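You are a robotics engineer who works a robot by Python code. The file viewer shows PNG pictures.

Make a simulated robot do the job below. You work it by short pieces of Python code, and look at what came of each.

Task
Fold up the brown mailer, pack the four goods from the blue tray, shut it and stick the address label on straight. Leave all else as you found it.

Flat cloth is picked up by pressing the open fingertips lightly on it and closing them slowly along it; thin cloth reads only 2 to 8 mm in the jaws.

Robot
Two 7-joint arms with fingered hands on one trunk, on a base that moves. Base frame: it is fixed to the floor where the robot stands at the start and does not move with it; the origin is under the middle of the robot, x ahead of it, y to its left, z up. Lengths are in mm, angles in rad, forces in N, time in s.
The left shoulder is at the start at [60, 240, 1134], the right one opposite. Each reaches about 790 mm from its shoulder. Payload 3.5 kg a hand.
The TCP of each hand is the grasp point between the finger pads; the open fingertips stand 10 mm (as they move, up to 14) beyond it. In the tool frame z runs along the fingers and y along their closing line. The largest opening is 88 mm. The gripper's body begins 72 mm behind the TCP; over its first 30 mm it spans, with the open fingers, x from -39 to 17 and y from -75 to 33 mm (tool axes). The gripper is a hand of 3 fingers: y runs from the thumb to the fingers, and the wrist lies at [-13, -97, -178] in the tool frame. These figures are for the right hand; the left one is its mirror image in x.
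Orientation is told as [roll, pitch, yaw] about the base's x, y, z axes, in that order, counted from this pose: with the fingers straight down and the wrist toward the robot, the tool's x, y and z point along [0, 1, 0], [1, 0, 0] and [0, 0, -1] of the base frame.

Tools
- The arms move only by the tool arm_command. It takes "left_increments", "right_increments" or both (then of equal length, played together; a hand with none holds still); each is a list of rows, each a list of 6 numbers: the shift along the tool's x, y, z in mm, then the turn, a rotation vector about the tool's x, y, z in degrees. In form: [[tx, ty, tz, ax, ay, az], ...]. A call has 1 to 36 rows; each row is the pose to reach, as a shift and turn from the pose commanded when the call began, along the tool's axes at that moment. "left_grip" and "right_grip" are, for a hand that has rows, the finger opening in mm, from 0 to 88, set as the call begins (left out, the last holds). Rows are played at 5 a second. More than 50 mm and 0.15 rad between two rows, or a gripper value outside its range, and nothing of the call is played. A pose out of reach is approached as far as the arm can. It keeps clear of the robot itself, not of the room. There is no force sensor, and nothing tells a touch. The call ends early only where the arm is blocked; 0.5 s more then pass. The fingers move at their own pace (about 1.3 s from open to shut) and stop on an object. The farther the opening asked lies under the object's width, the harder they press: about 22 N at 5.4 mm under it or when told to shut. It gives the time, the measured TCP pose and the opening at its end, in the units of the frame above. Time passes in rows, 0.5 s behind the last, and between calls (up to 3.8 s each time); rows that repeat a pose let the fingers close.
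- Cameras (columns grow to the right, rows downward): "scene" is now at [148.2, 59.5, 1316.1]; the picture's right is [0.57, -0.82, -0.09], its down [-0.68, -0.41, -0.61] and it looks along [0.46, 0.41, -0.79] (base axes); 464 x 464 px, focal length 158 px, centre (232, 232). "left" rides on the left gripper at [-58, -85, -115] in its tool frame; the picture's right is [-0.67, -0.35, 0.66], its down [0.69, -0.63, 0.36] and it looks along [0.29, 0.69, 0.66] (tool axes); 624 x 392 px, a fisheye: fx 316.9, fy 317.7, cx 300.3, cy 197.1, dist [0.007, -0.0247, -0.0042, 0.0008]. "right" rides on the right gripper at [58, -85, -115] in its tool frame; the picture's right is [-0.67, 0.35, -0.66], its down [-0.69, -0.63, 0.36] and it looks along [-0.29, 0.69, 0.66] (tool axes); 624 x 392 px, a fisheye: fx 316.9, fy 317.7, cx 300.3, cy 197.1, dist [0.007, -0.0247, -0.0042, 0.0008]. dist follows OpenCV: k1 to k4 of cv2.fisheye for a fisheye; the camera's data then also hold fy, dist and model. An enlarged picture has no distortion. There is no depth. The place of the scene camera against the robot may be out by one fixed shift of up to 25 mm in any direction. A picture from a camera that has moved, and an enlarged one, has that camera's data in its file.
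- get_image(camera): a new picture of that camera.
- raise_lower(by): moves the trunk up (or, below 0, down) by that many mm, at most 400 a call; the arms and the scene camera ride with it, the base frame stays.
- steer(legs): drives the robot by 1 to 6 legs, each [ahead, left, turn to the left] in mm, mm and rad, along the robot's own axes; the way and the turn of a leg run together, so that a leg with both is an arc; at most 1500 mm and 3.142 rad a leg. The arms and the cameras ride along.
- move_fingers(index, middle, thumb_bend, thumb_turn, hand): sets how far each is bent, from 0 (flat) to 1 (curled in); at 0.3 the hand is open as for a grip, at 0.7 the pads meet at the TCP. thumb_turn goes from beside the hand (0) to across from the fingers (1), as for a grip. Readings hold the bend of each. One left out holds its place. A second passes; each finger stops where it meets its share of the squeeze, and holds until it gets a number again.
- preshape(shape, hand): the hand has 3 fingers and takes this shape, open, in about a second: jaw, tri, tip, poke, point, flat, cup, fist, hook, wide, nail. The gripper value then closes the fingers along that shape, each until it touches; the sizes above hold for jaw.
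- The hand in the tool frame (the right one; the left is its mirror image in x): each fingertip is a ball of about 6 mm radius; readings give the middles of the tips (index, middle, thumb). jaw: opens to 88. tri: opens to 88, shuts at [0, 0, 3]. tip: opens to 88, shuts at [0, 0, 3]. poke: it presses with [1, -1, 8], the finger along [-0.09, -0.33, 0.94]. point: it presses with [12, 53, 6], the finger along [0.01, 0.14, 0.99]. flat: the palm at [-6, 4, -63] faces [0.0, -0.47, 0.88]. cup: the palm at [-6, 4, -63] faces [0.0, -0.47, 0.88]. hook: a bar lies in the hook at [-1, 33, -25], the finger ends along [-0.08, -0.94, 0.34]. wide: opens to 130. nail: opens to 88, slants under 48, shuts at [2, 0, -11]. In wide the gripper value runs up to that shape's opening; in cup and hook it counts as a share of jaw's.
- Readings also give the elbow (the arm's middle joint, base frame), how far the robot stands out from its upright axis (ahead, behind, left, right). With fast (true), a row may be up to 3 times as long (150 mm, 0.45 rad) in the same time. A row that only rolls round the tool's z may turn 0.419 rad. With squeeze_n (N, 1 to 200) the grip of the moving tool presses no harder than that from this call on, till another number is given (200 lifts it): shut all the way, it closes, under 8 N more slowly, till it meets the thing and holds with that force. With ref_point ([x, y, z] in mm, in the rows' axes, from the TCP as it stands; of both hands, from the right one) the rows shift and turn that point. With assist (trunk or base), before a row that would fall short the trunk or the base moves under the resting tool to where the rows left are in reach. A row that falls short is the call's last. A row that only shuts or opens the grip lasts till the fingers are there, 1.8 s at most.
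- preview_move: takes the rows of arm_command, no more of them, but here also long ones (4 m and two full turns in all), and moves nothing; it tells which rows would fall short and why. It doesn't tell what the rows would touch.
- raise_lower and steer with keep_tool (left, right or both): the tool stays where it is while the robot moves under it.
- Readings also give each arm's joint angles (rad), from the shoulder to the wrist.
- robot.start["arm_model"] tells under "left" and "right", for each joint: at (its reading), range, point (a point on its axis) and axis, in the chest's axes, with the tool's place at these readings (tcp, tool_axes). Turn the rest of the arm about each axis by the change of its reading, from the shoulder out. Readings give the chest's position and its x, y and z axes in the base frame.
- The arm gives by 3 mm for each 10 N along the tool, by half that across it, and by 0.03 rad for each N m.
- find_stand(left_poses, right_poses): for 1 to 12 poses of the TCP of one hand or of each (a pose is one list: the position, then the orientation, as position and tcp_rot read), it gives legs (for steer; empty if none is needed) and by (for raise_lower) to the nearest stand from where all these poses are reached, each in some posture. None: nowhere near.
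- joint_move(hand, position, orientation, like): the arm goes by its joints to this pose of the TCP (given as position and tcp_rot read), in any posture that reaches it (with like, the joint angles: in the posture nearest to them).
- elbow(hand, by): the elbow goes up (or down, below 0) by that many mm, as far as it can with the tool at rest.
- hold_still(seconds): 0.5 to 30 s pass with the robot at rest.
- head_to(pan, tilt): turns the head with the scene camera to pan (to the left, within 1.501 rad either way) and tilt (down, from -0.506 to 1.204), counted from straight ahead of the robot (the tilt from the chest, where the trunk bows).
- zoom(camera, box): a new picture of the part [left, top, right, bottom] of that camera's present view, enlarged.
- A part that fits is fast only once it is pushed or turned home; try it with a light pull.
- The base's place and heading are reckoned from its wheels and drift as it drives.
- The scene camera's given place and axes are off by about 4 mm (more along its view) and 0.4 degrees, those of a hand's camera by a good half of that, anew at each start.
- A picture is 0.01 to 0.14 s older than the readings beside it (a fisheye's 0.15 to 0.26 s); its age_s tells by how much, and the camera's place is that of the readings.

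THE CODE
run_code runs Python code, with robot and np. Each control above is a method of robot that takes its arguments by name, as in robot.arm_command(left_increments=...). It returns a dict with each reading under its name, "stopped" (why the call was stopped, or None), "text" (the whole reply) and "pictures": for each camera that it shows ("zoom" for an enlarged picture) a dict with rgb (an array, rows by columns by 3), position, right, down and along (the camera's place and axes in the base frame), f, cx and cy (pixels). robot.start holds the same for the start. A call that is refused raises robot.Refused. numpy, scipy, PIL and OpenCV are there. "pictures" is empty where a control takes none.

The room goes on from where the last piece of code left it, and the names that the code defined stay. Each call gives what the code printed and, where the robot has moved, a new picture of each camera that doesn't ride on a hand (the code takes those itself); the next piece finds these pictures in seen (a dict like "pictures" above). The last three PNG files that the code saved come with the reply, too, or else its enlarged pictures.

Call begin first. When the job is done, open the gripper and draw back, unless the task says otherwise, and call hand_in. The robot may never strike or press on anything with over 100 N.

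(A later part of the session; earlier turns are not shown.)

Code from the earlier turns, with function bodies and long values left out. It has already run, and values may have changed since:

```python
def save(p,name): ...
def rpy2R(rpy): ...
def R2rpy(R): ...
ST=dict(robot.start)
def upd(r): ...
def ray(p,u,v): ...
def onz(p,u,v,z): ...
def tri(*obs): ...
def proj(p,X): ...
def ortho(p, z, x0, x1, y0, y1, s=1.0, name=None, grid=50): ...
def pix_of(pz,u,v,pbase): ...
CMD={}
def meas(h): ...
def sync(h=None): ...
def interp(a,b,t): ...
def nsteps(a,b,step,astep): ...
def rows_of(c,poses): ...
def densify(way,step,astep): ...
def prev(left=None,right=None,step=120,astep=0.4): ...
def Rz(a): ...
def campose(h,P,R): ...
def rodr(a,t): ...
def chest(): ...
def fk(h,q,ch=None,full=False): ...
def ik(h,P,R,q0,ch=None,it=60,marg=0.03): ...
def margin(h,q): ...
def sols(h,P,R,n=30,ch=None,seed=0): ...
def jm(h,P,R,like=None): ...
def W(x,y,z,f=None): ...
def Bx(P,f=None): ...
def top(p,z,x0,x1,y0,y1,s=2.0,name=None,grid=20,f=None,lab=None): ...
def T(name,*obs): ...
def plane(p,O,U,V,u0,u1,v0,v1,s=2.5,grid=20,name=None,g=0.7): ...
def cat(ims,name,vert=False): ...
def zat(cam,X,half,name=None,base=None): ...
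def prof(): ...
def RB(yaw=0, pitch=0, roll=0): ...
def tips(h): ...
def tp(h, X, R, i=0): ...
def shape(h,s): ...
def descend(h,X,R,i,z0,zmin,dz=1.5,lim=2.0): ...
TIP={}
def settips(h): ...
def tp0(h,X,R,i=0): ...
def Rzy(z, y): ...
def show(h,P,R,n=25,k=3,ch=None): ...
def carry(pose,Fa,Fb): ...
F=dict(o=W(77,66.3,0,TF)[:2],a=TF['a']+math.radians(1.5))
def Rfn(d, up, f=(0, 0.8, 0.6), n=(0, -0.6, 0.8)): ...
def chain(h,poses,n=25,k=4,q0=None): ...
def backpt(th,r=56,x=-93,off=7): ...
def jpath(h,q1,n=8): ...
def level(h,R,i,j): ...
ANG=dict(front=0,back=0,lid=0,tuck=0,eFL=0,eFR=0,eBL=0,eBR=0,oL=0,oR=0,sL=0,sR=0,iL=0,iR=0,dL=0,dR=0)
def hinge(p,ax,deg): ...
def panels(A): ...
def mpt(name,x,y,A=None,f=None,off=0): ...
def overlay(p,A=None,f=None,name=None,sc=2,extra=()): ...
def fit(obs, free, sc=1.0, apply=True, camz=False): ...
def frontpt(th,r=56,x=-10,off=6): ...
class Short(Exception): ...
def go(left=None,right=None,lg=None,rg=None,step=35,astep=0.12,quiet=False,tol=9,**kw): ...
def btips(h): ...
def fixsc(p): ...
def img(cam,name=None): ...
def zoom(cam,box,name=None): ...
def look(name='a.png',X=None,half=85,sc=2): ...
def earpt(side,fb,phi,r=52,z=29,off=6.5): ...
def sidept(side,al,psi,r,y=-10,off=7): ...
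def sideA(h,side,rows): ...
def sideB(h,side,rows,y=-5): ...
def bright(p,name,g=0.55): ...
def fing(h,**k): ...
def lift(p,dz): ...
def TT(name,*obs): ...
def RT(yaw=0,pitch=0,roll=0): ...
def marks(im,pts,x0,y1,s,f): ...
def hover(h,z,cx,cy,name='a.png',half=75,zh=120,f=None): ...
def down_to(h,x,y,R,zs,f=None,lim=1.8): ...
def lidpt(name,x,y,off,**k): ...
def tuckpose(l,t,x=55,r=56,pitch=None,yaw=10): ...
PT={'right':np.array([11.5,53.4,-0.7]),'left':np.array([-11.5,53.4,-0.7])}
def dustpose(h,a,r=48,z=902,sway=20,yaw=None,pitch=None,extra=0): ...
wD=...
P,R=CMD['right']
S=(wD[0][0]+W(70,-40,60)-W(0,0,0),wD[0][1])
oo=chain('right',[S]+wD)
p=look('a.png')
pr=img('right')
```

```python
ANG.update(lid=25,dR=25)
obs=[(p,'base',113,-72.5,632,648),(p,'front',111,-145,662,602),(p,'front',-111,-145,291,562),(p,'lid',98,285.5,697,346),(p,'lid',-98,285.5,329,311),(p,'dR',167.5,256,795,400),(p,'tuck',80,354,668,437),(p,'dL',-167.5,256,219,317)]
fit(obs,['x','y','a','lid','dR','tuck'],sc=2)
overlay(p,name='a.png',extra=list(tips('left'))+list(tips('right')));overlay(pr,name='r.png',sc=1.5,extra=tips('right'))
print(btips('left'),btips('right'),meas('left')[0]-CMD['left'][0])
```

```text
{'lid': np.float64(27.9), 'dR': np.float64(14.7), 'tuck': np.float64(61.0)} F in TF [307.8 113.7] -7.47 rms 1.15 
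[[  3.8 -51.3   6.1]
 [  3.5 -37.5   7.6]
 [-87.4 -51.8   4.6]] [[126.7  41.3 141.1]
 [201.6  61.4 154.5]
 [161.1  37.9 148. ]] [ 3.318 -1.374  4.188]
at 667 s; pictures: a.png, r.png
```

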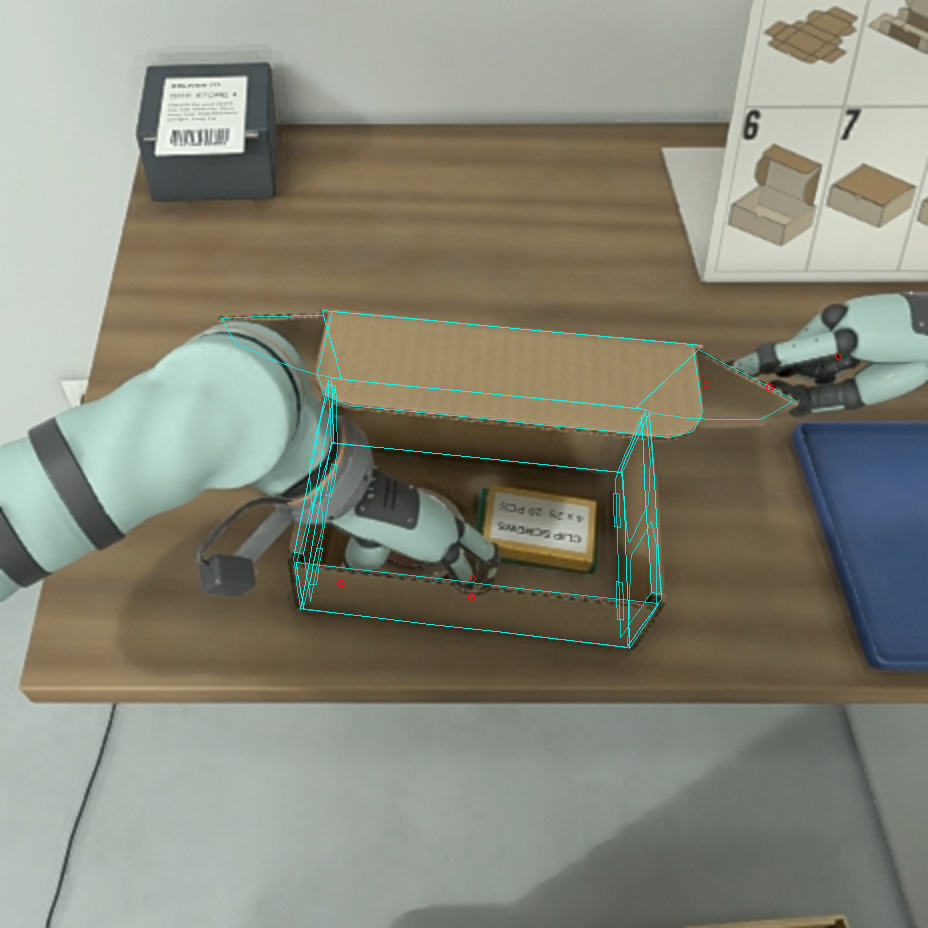

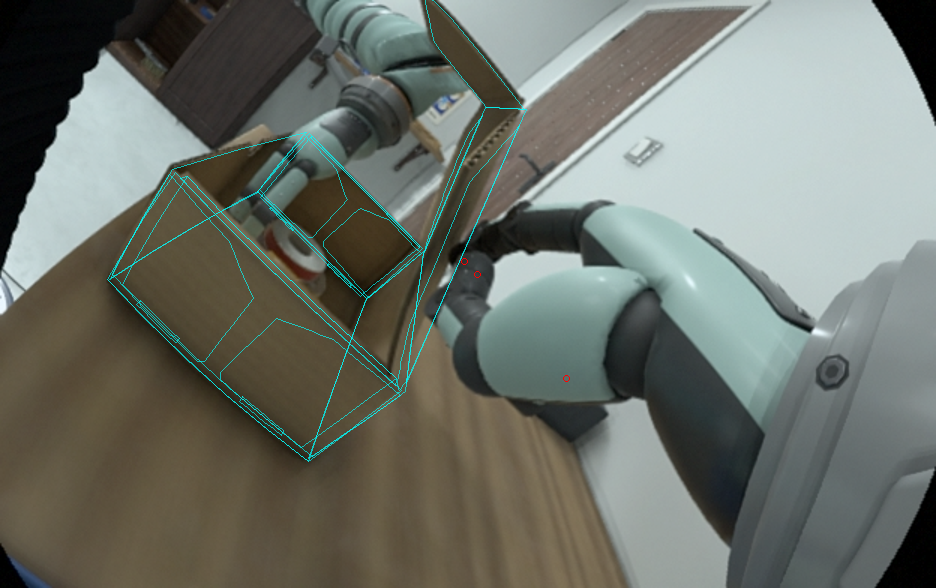

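```python
R=CMD['right'][1]
X=[W(140,52,902),W(156,75,902),W(158,100,900)]
go(right=[(x-R@PT['right'],R) for x in X],step=10)
go(left=lift(CMD['left'],-3.5),step=3)
robot.hold_still(seconds=0.5)
ANG.update(lid=10,dR=3)
p=look('a.png')
pr=img('right');overlay(pr,name='r.png',sc=1.5,extra=tips('right'))
print(btips('left'),btips('right'))
```

```text
right box [204.4 112.1 873.5] err [-0.4  0.2 -0.9] 0.001 grip 80.5 qmarg 0.87 t 668.6
left box [-42.6 -47.7 770.8] err [ 1.  -0.7  7.7] 0.01 grip 77.4 qmarg 0.82 t 669.5
[[  1.2 -50.5   6. ]
 [  0.4 -35.2   5.8]
 [-88.6 -52.2   5.1]] [[158.9 101.6 136.1]
 [232.5 120.2 150.6]
 [192.1  96.6 143.7]]
at 670 s; pictures: scene, a.png, r.png
```

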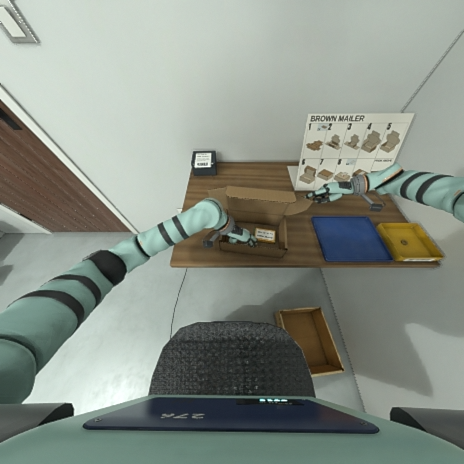

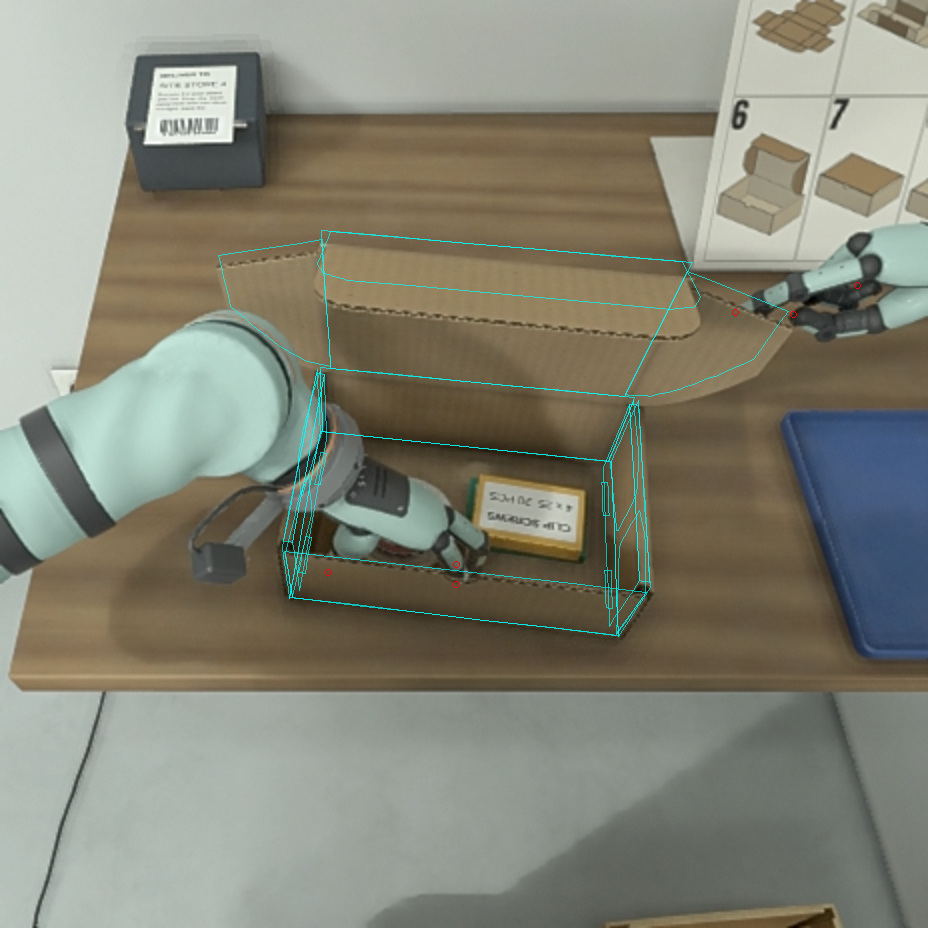

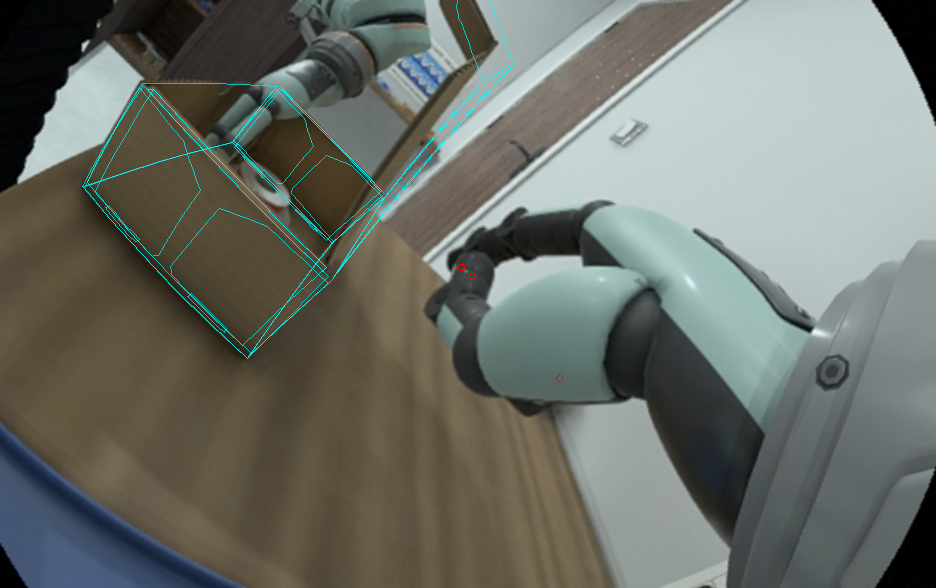

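```python
obs=[(p,'base',113,-72.5,619,636),(p,'front',111,-145,651,591),(p,'front',-111,-145,281,549),(p,'lid',98,285.5,686,279),(p,'lid',-98,285.5,329,243),(p,'dR',167.5,256,792,326),(p,'tuck',80,354,664,339),(p,'dL',-167.5,256,219,267)]
fit(obs,['x','y','a','lid','dR','tuck'],sc=2)
overlay(p,name='a.png',extra=list(tips('left'))+list(tips('right')));overlay(pr,name='r.png',sc=1.5,extra=tips('right'))
pl=img('left');overlay(pl,name='l.png',sc=1.5,extra=tips('left'))
```

```text
{'lid': np.float64(14.2), 'dR': np.float64(4.0), 'tuck': np.float64(62.8)} F in TF [308.3 114.3] -7.87 rms 1.1
at 670 s; pictures: a.png, r.png, l.png
```

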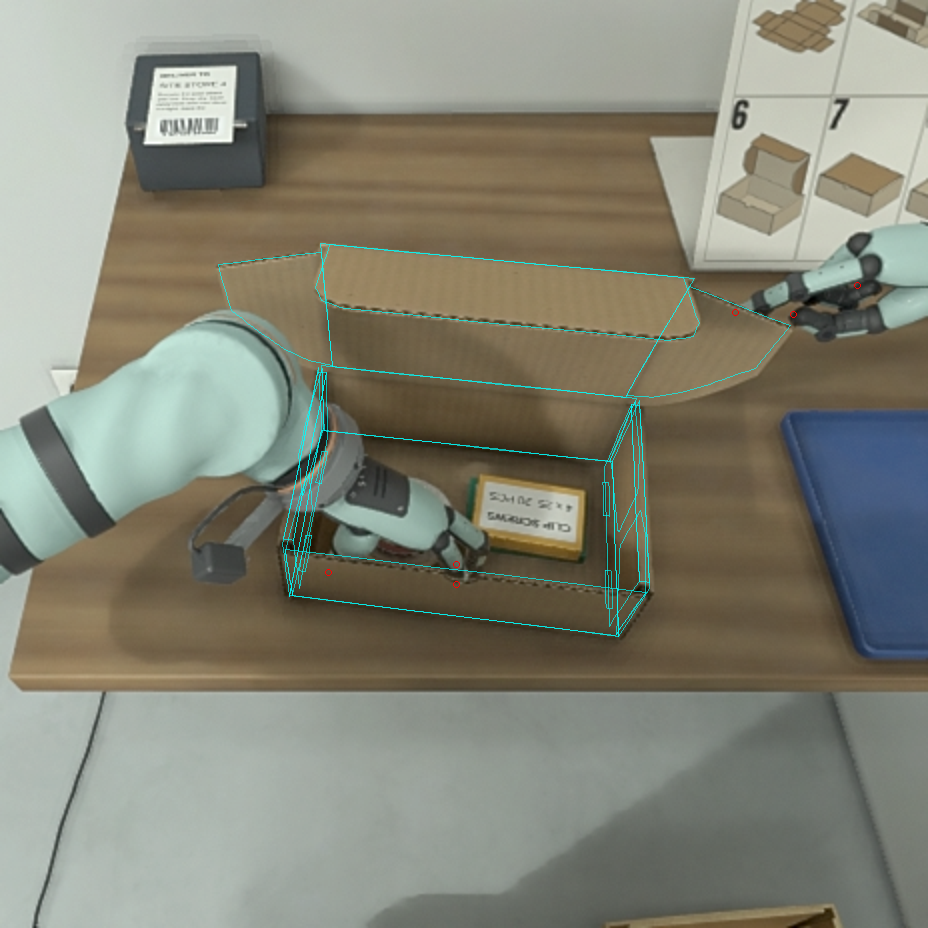

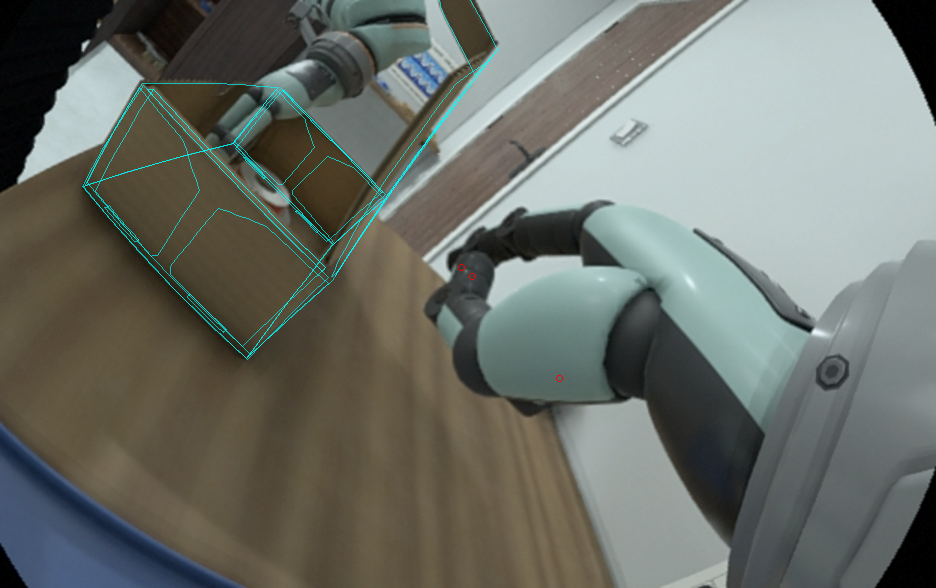

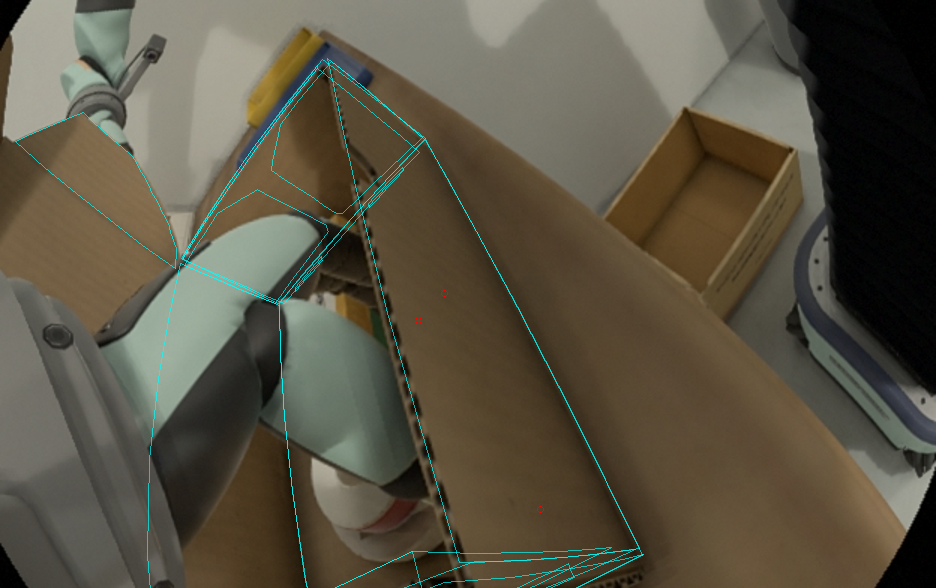

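```python
def dustpose(h,a,l,r=55,hh=65,extra=0,yaw=None,pitch=None):
    s=1 if h=='right' else -1
    n='dR' if s>0 else 'dL'
    X=lidpt(n,s*(103.5+r),145.5+hh,-(7.5+extra),lid=l,**{n:a})
    if yaw is None: yaw=np.interp(a,[0,70,132],[95,85,58])
    if pitch is None: pitch=np.interp(a,[0,60,132],[20,28,42])
    R=RB(s*yaw,pitch)
    return (X-R@PT[h],R)
AL=[(4,14),(15,21),(30,24),(45,24),(60,21),(75,16),(90,10),(105,5),(120,0),(132,-3)]
wD=[dustpose('right',a,l) for a,l in AL]
for w in wD: print(Bx(w[0]+w[1]@PT['right']).round(1))
go(right=wD[:4],step=6)
robot.hold_still(seconds=0.5)
ANG.update(lid=24,dR=45)
p=look('a.png')
pr=img('right');overlay(pr,name='r.png',sc=1.5,extra=tips('right'))
print(btips('left'),btips('right'))
```

```text
[158.9  66.3 899.9]
[158.6  48.4 894.9]
[154.9  32.3 888.2]
[147.7  20.6 883.6]
[137.5  13.4 883.1]
[125.   10.7 886.7]
[111.   12.7 892.7]
[ 96.5  17.8 898. ]
[ 82.5  27.2 902.6]
[ 72.3  36.2 904.5]
right box [195.5  29.8 860.5] err [-0.  -2.   0.9] 0.008 grip 0.0 qmarg 0.88 t 673.9
[[  2.8 -50.8   7.1]
 [  0.1 -37.    7. ]
 [-89.  -53.2   5.2]] [[147.5  19.8 120.7]
 [222.4  38.  138.3]
 [181.9  15.1 130.3]]
at 674 s; pictures: scene, a.png, r.png
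```

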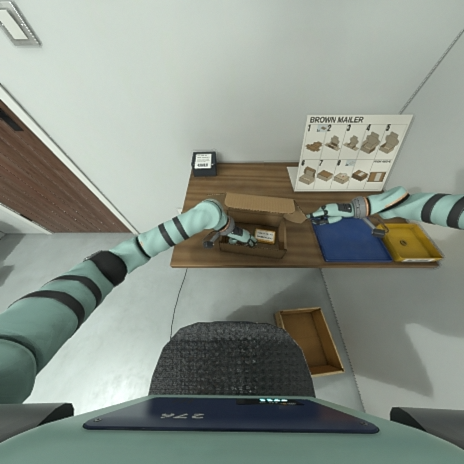

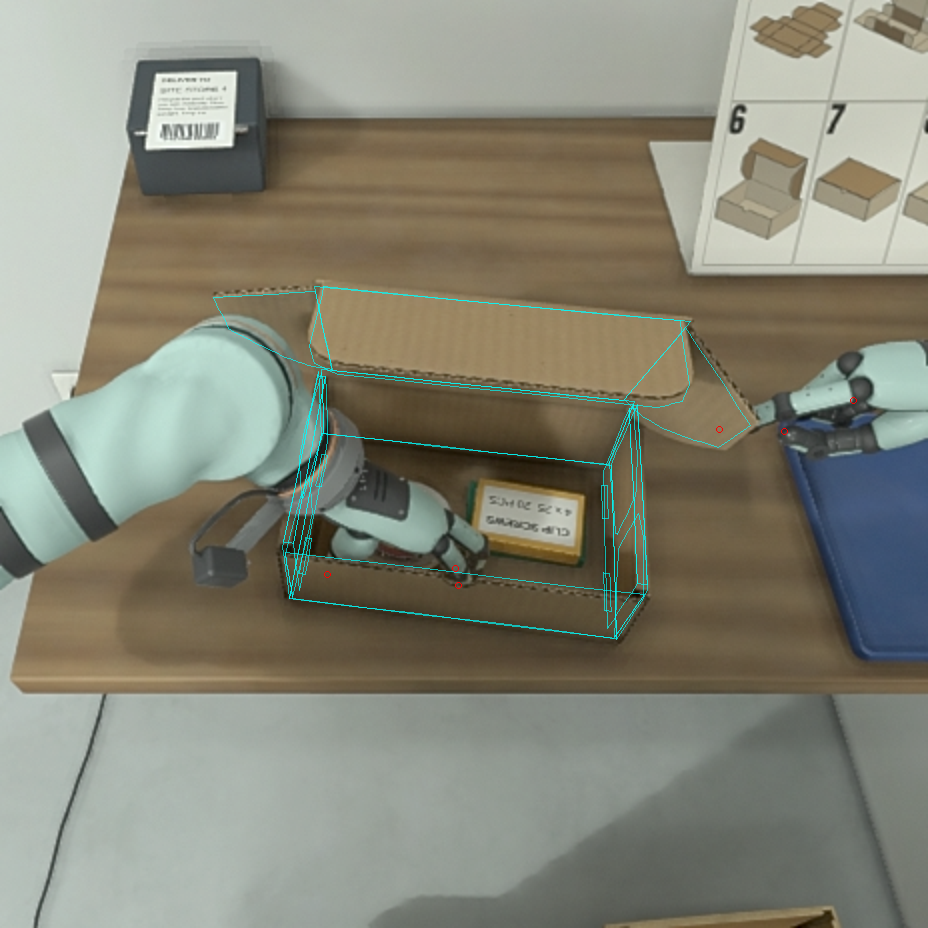

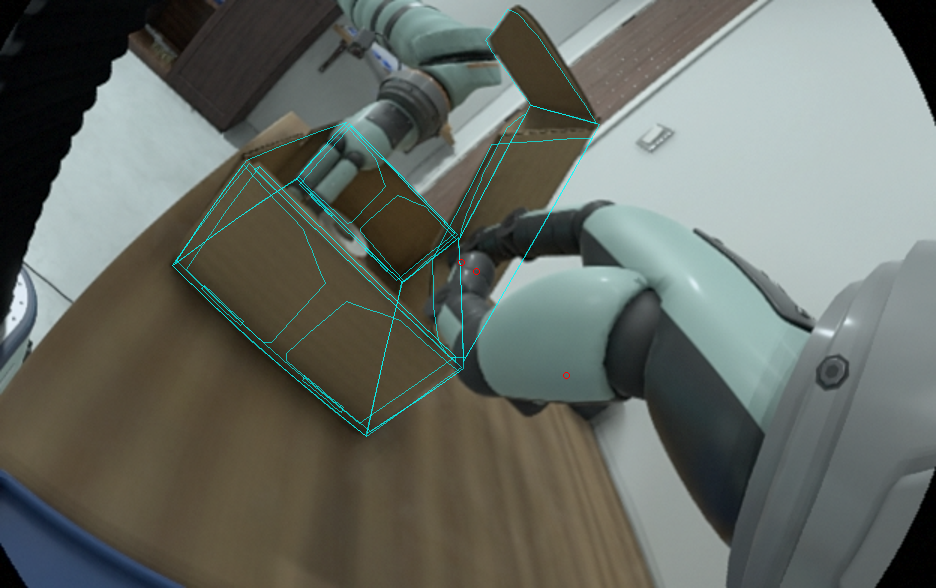

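```python
go(right=[dustpose('right',a,l,r=53) for a,l in AL[4:7]],step=6)
robot.hold_still(seconds=0.5)
ANG.update(lid=10,dR=90)
p=look('a.png')
pr=img('right');overlay(pr,name='r.png',sc=1.5,extra=tips('right'))
pl=img('left');overlay(pl,name='l.png',sc=1.5,extra=tips('right'))
print(btips('left'),btips('right'))
```

```text
right box [156.9  14.6 861.7] err [ 0.4 -1.6 -1.1] 0.003 grip 0.0 qmarg 0.81 t 676.6
[[  4.3 -50.4   6.9]
 [  0.  -37.    7. ]
 [-89.1 -53.2   5.2]] [[111.2  13.5 128.4]
 [189.8  15.5 135.7]
 [144.6   1.9 132.9]]
at 677 s; pictures: scene, a.png, r.png, l.png
```

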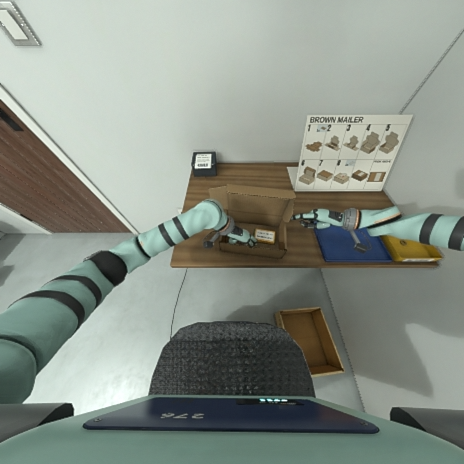

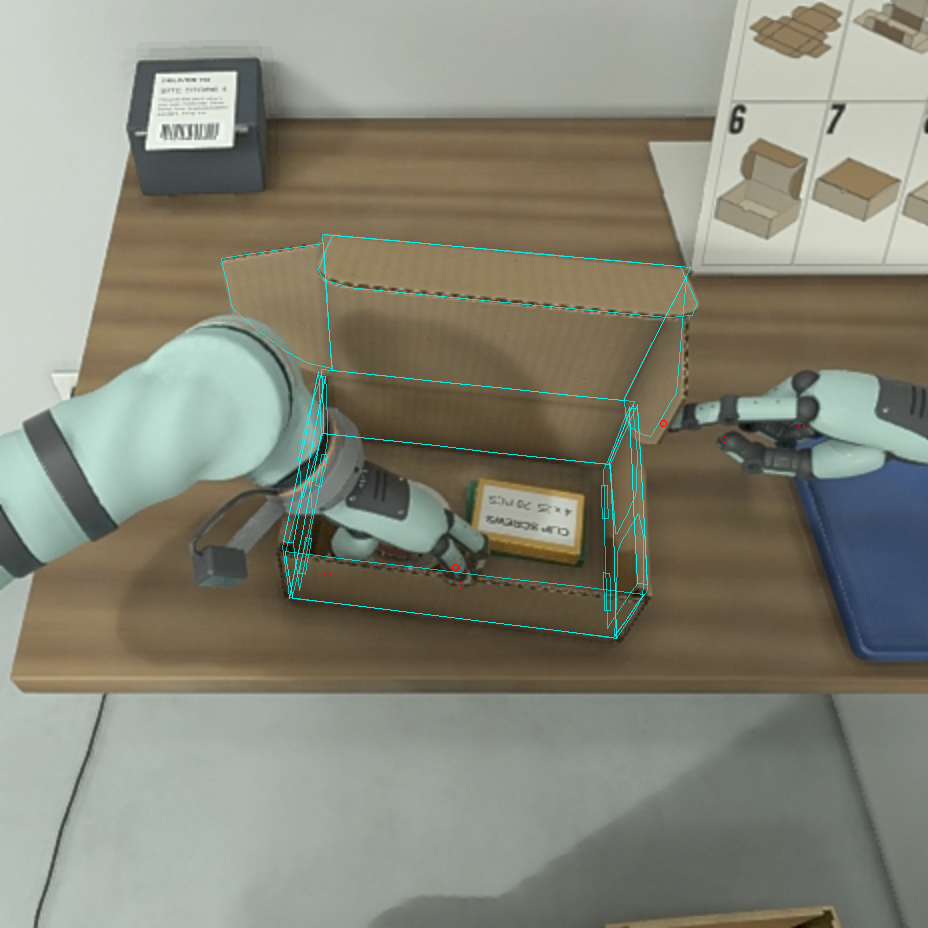

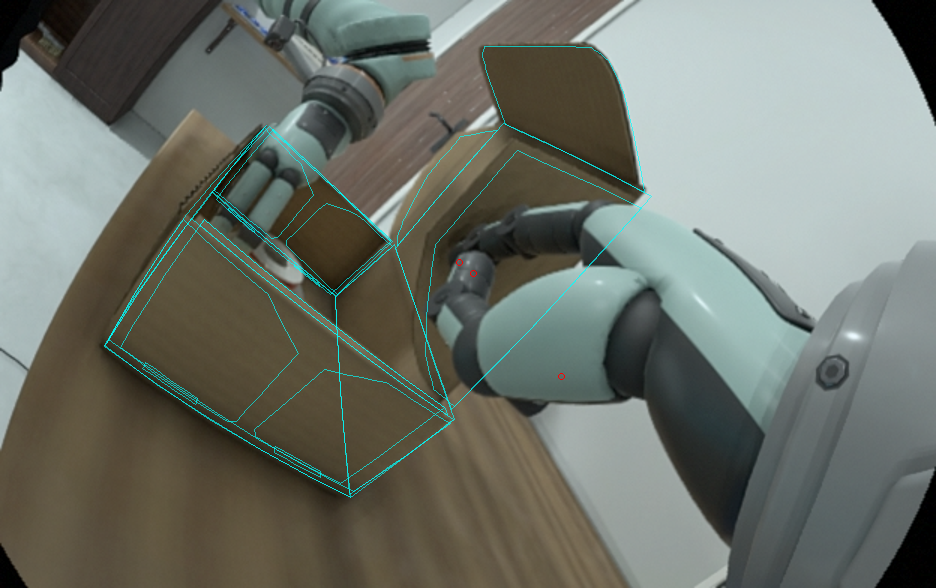

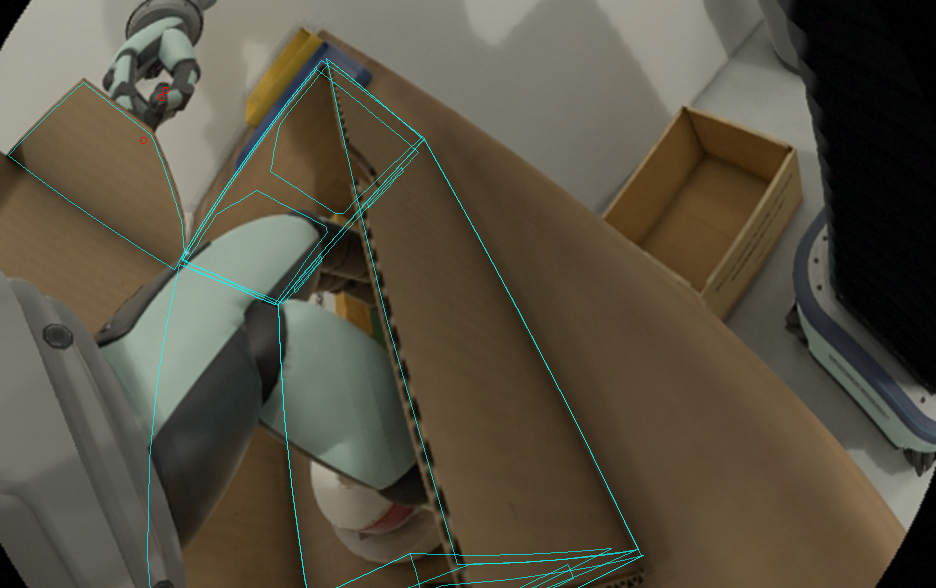

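```python
go(right=[dustpose('right',a,l,r=52) for a,l in [(105,6),(120,1),(132,-3)]],step=6)
robot.hold_still(seconds=0.5)
ANG.update(lid=-3,dR=130)
p=look('a.png')
pr=img('right');overlay(pr,name='r.png',sc=1.5,extra=tips('right'))
pl=img('left');overlay(pl,name='l.png',sc=1.5,extra=tips('right'))
print(btips('left'),btips('right'))
```

```text
right box [112.9  26.3 869.3] err [-1.  -1.9  1.1] 0.002 grip 0.0 qmarg 0.6 t 679.3
[[  4.2 -50.    6.9]
 [ -0.1 -36.6   7. ]
 [-89.1 -52.9   5.2]] [[ 73.2  37.8 143.2]
 [148.6  14.4 138.4]
 [101.5  15.5 141.4]]
at 680 s; pictures: scene, a.png, r.png, l.png
```

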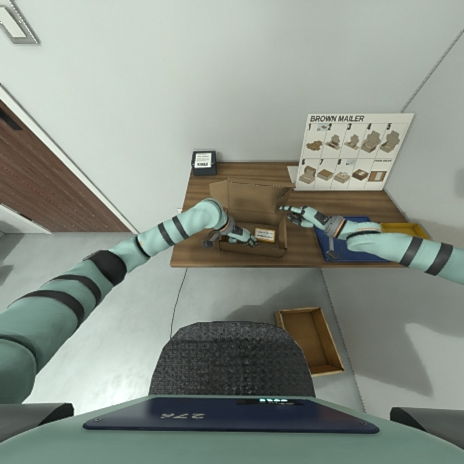

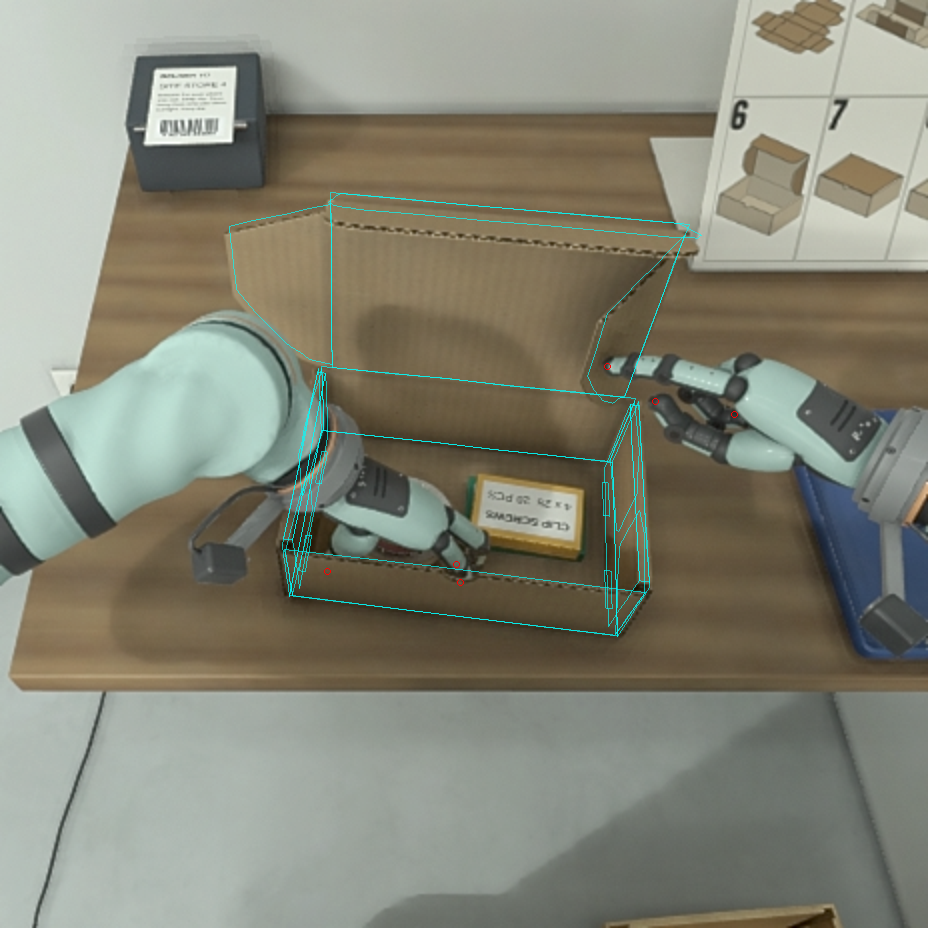

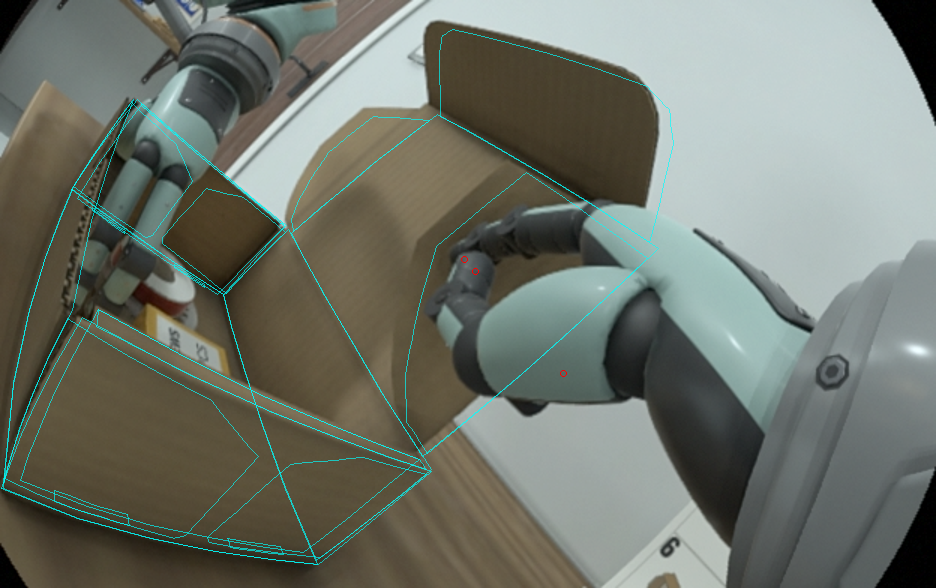

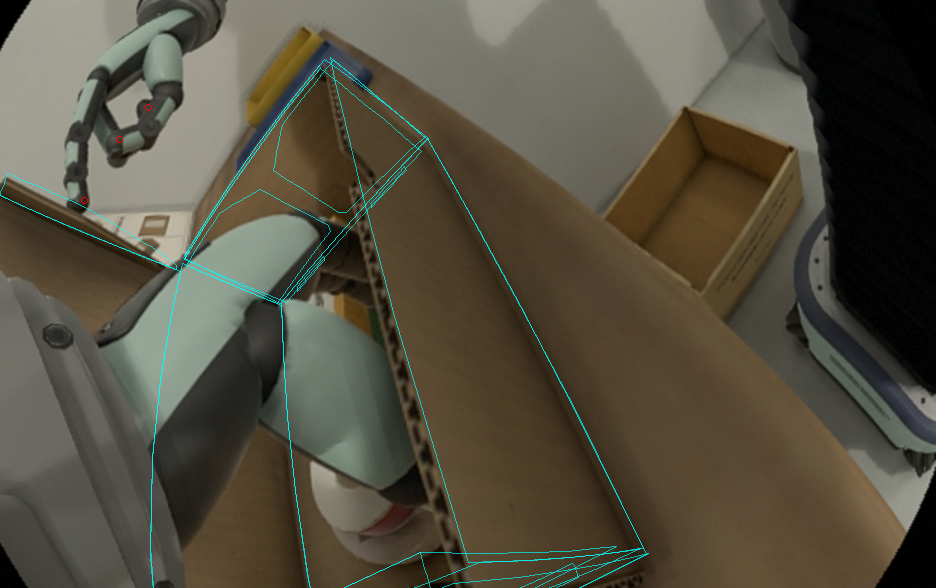

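```python
go(right=[dustpose('right',a,l,r=52) for a,l in [(120,0),(105,2),(90,4),(75,4)]]+[dustpose('right',75,4,r=52,extra=25)],step=10)
robot.hold_still(seconds=0.5)
ANG.update(lid=6,dR=92)
p=look('a.png')
pr=img('right');overlay(pr,name='r.png',sc=1.5,extra=tips('right'))
pl=img('left');overlay(pl,name='l.png',sc=1.5,extra=tips('right'))
print(btips('left'),btips('right'))
```

```text
right box [193.8  38.2 869.9] err [-1.  -0.5 -1.5] 0.005 grip 0.0 qmarg 0.91 t 683.0
[[  4.1 -50.    6.8]
 [ -0.2 -36.6   6.9]
 [-89.2 -52.9   5.1]] [[148.1  32.3 134.3]
 [224.6  43.3 145.3]
 [181.6  24.4 140.7]]
at 684 s; pictures: scene, a.png, r.png, l.png
```

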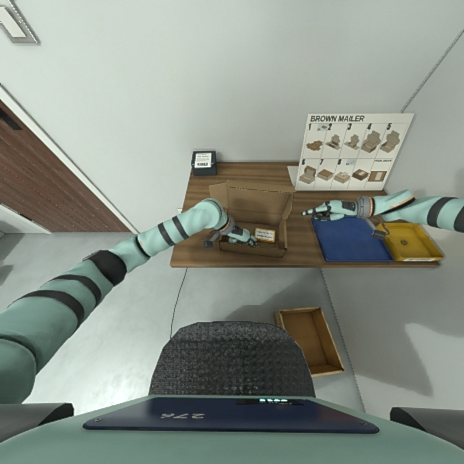

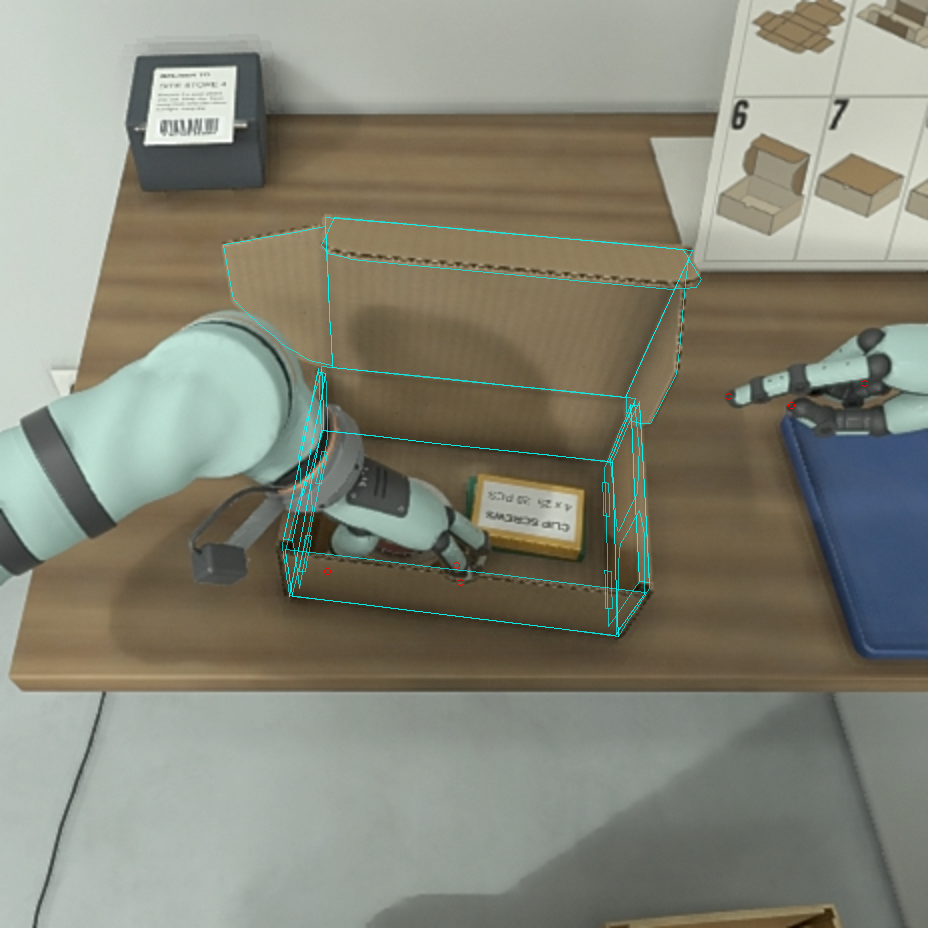

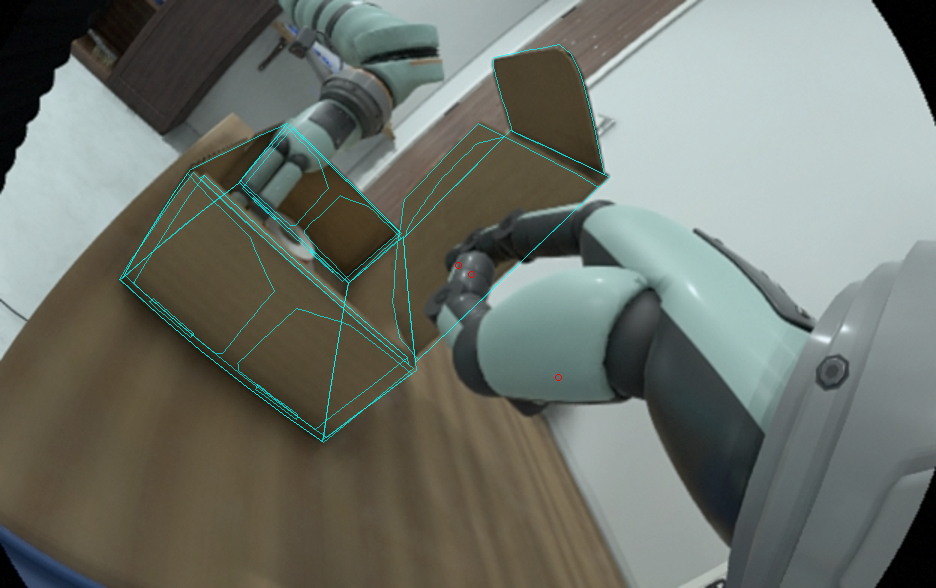

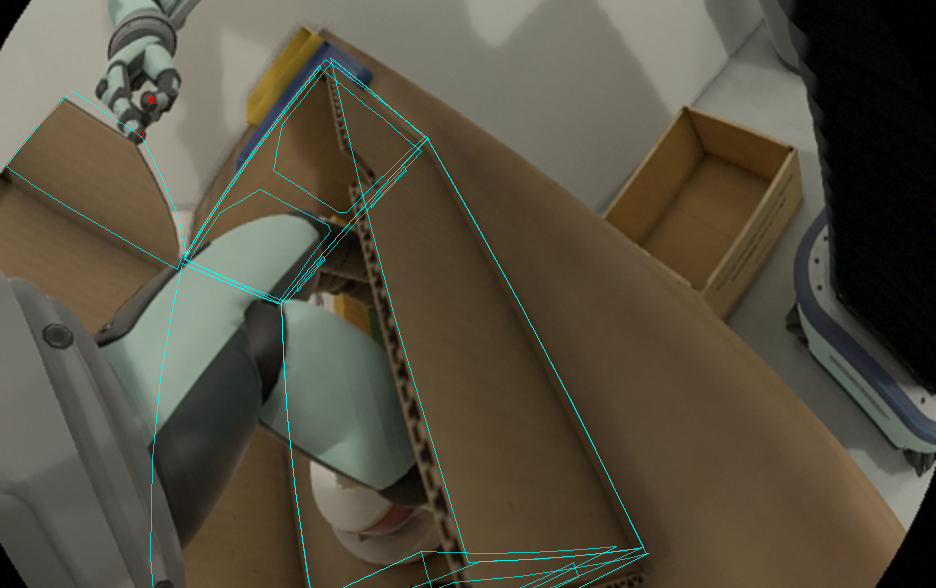

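```python
def sh(p,dx=0,dy=0,dz=0,f=None):
    f=f or F
    return (p[0]+Rz(f['a'])@np.array([dx,dy,dz],float),p[1])
go(right=sh(CMD['right'],60,-60,60),step=25)
L0=CMD['left']
go(left=[sh(L0,0,0,15),sh(L0,0,0,60),sh(L0,-4,-6,98),sh(L0,-40,-50,125),sh(L0,-160,-60,150)],step=15)
robot.hold_still(seconds=0.5)
p=look('a.png')
print(np.round(ST['left_joint angles'],2),np.round(ST['right_joint angles'],2))
```

```text
right box [255.  -21.9 931.1] err [ 0.2 -0.6 -0.3] 0.004 grip 0.0 qmarg 0.8 t 685.0
left box [-202.6 -109.7  912.7] err [ 1.1 -1.8 -0.4] 0.006 grip 77.8 qmarg 0.45 t 689.8
[ 0.83  1.03 -0.61  2.06  2.1  -1.49 -0.2 ] [ 1.26  1.72 -1.65  1.72 -0.22  1.14  0.78]
at 690 s; pictures: scene, a.png
```

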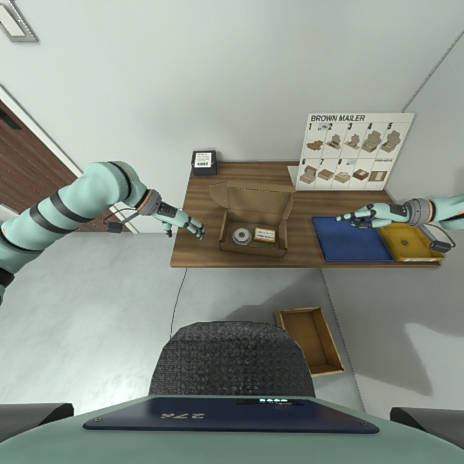

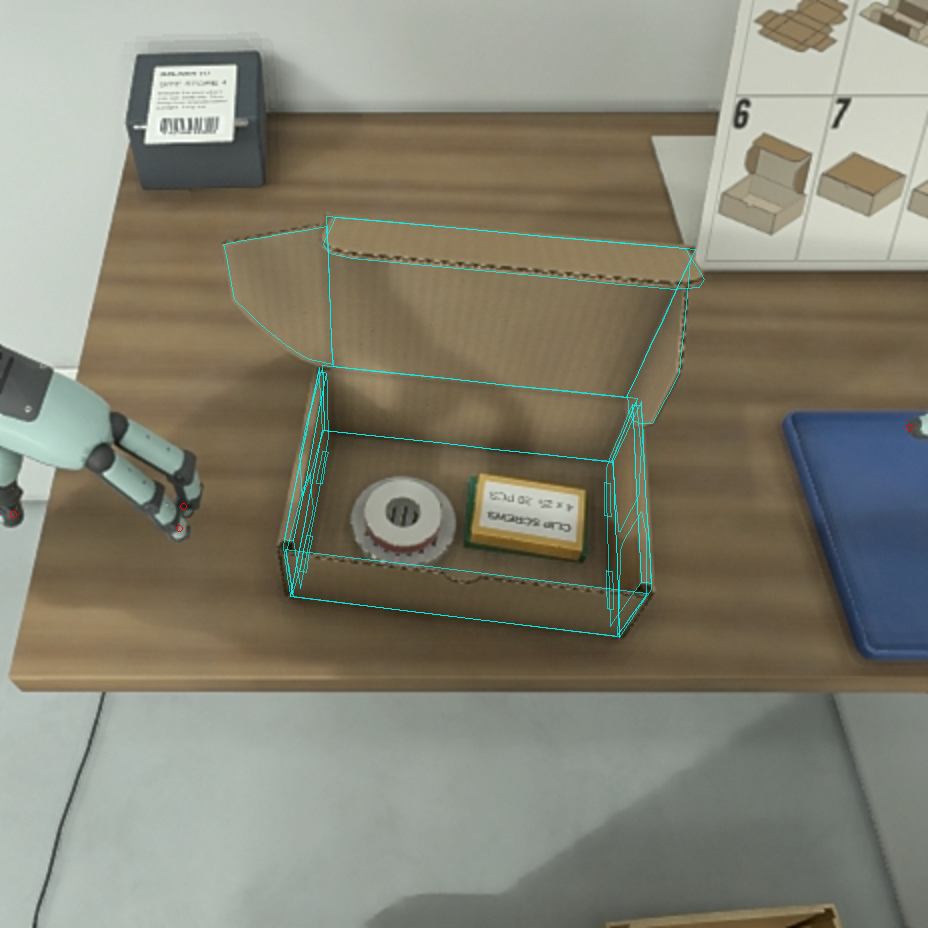

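```python
obs=[(p,'base',113,-72.5,620,636),(p,'base',-113,-72.5,290,597),(p,'front',111,-145,652,591),(p,'front',-111,-145,282,551),(p,'lid',98,285.5,685,248),(p,'lid',-98,285.5,332,215),(p,'dR',167.5,207,653,424),(p,'dL',-167.5,256,223,242),(p,'dL',-167.5,207,234,299),(p,'back',-111,145.5,320,366),(p,'back',111,145.5,639,399)]
fit(obs,['x','y','a','lid','dR','dL','front'],sc=2)
shape('right','jaw');settips('right')
shape('left','point');settips('left');PT['left']=TIP['left'][0].copy();print(TIP)
RhR=RB(90,0)
HR=(W(43,-50,770),RhR)
wR=[sh(HR,120,-60,150),sh(HR,40,-50,125),sh(HR,4,-6,98),sh(HR,0,0,60),HR]
oR=chain('right',[CMD['right']]+wR,q0=ST['right_joint angles'])
ALL=[(0,6),(15,12),(30,14),(45,14),(60,12),(75,9),(90,6),(105,3),(120,0),(132,-3)]
wL=[sh(dustpose('left',0,6,extra=25),-60,-20,120),sh(dustpose('left',0,6,extra=25),0,0,100),dustpose('left',0,6,extra=25)]+[dustpose('left',a,l) for a,l in ALL]
oL=chain('left',wL)
oL2=chain('left',[CMD['left']]+wL,q0=ST['left_joint angles'])
```

```text
{'lid': np.float64(5.6), 'dR': np.float64(91.6), 'dL': np.float64(-1.5), 'front': np.float64(88.0)} F in TF [307.9 114. ] -7.59 rms 0.82 
{'right': array([[  4.8,  49.9,   0.7],
       [ -8.6,  50.3,   3.1],
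       [  0.5, -50.2,  -0.1]]), 'left': array([[-11.4,  49.9,   2.4],
       [  8.4,  -5.9, -48.2],
       [-15.7,  26. , -23.1]])}
   0.22 [ 1.264  1.711 -1.651  1.716 -0.226  1.137  0.783] [ 1.438  1.009 -1.817  1.835 -1.463  0.396  2.442] [ 485. -266. 1191.]
  none
  fails at 2 [ 1.624  0.407 -0.802  0.113  2.824 -2.135 -0.962] 0.020447624945169225
  none
at 695 s; pictures: scene
```

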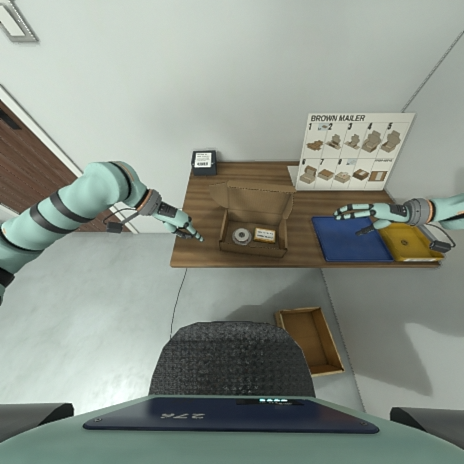

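```python
PT['left']=np.array([-11.8,53.3,-0.7])
upd(robot.hold_still(seconds=0.5));settips('left');print(TIP['left'])
def dl(a,l,r=54,extra=0): return dustpose('left',a,l,r=r,extra=extra,yaw=np.interp(a,[0,70,132],[72,75,56]),pitch=np.interp(a,[0,60,132],[14,26,42]))
wL=[sh(dl(0,6,extra=25),-50,-30,120),sh(dl(0,6,extra=25),0,0,90),dl(0,6,extra=25)]+[dl(a,l) for a,l in ALL]
oL=chain('left',wL)
oL2=chain('left',[CMD['left']]+wL,q0=ST['left_joint angles'])
print([ST[k] for k in ST if k.startswith('stands')], ST.get('left_shoulder'))
```

```text
[[-11.4  49.9   2.4]
 [  8.4  -5.9 -48.2]
 [-15.7  26.  -23.1]]
   0.47 [ 1.983  1.071 -2.096  1.307 -0.278  1.025  1.321] [ 0.998  0.925 -1.213  1.718  0.285  0.14   0.777] [-443. -227. 1254.]
   0.27 [ 1.377  1.063 -1.017  1.306  2.596 -1.298 -0.651] [ 0.811  0.833 -0.933  1.711  2.161 -0.241 -1.052] [-477. -235. 1136.]
   0.17 [ 2.129  0.975 -2.397  1.3    0.034  1.056  1.11 ] [ 1.084  0.948 -1.336  1.72   0.802  0.193  0.29 ] [-415. -219. 1282.]
   0.09 [ 2.138  0.967 -2.419  1.299 -2.514 -1.061 -1.477] [ 1.15   0.959 -1.428  1.72  -2.011 -0.251 -2.916] [-413. -219. 1284.]
   0.47 [ 0.83   1.026 -0.606  2.045  2.11  -1.496 -0.221] [ 0.541  0.496 -0.428  1.697  1.697 -0.756 -0.673] [-502. -304. 1028.]
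[[477.0, 248.0, 533.0, 589.0]] None
at 697 s; pictures: scene
```

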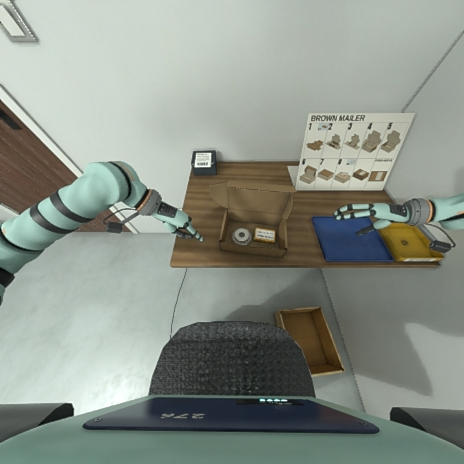

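```python
PT['left']=TIP['left'][0].copy()
wL=[sh(dl(0,6,extra=25),-50,-30,120),sh(dl(0,6,extra=25),0,0,90),dl(0,6,extra=25)]+[dl(a,l) for a,l in ALL]
go(right=wR[:2],rg=80,step=25)
go(right=wR[2],step=15)
robot.hold_still(seconds=0.4)
p=look('a.png')
pr=img('right');overlay(pr,name='r.png',sc=1.5,extra=tips('right'))
print(btips('right'))
```

```text
right box [ 84.  -99.7 893. ] err [ 1.   0.3 -2. ] 0.002 grip 76.9 qmarg 0.26 t 702.2
right box [ 47.2 -54.8 866.8] err [ 0.2  1.2 -1.2] 0.005 grip 76.9 qmarg 0.47 t 703.7
Traceback (most recent call last):
  File "code145", line 5, in <module>
    robot.hold_still(seconds=0.4)
    ~~~~~~~~~~~~~~~~^^^^^^^^^^^^^
Refused: 0.4 is not a number from 0.5 to 30
at 704 s; pictures: scene
```

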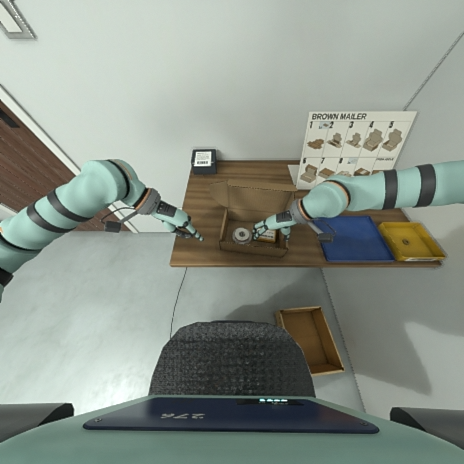

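```python
p=look('a.png')
pr=img('right');overlay(pr,name='r.png',sc=1.5,extra=tips('right'))
pl=img('left');overlay(pl,name='l.png',sc=1.5,extra=tips('right'))
print(btips('right'))
```

```text
[[  1.3 -59.9 101.4]
 [  0.5 -45.1 101.1]
 [ 94.6 -54.8 102.7]]
at 704 s; pictures: a.png, r.png, l.png
```

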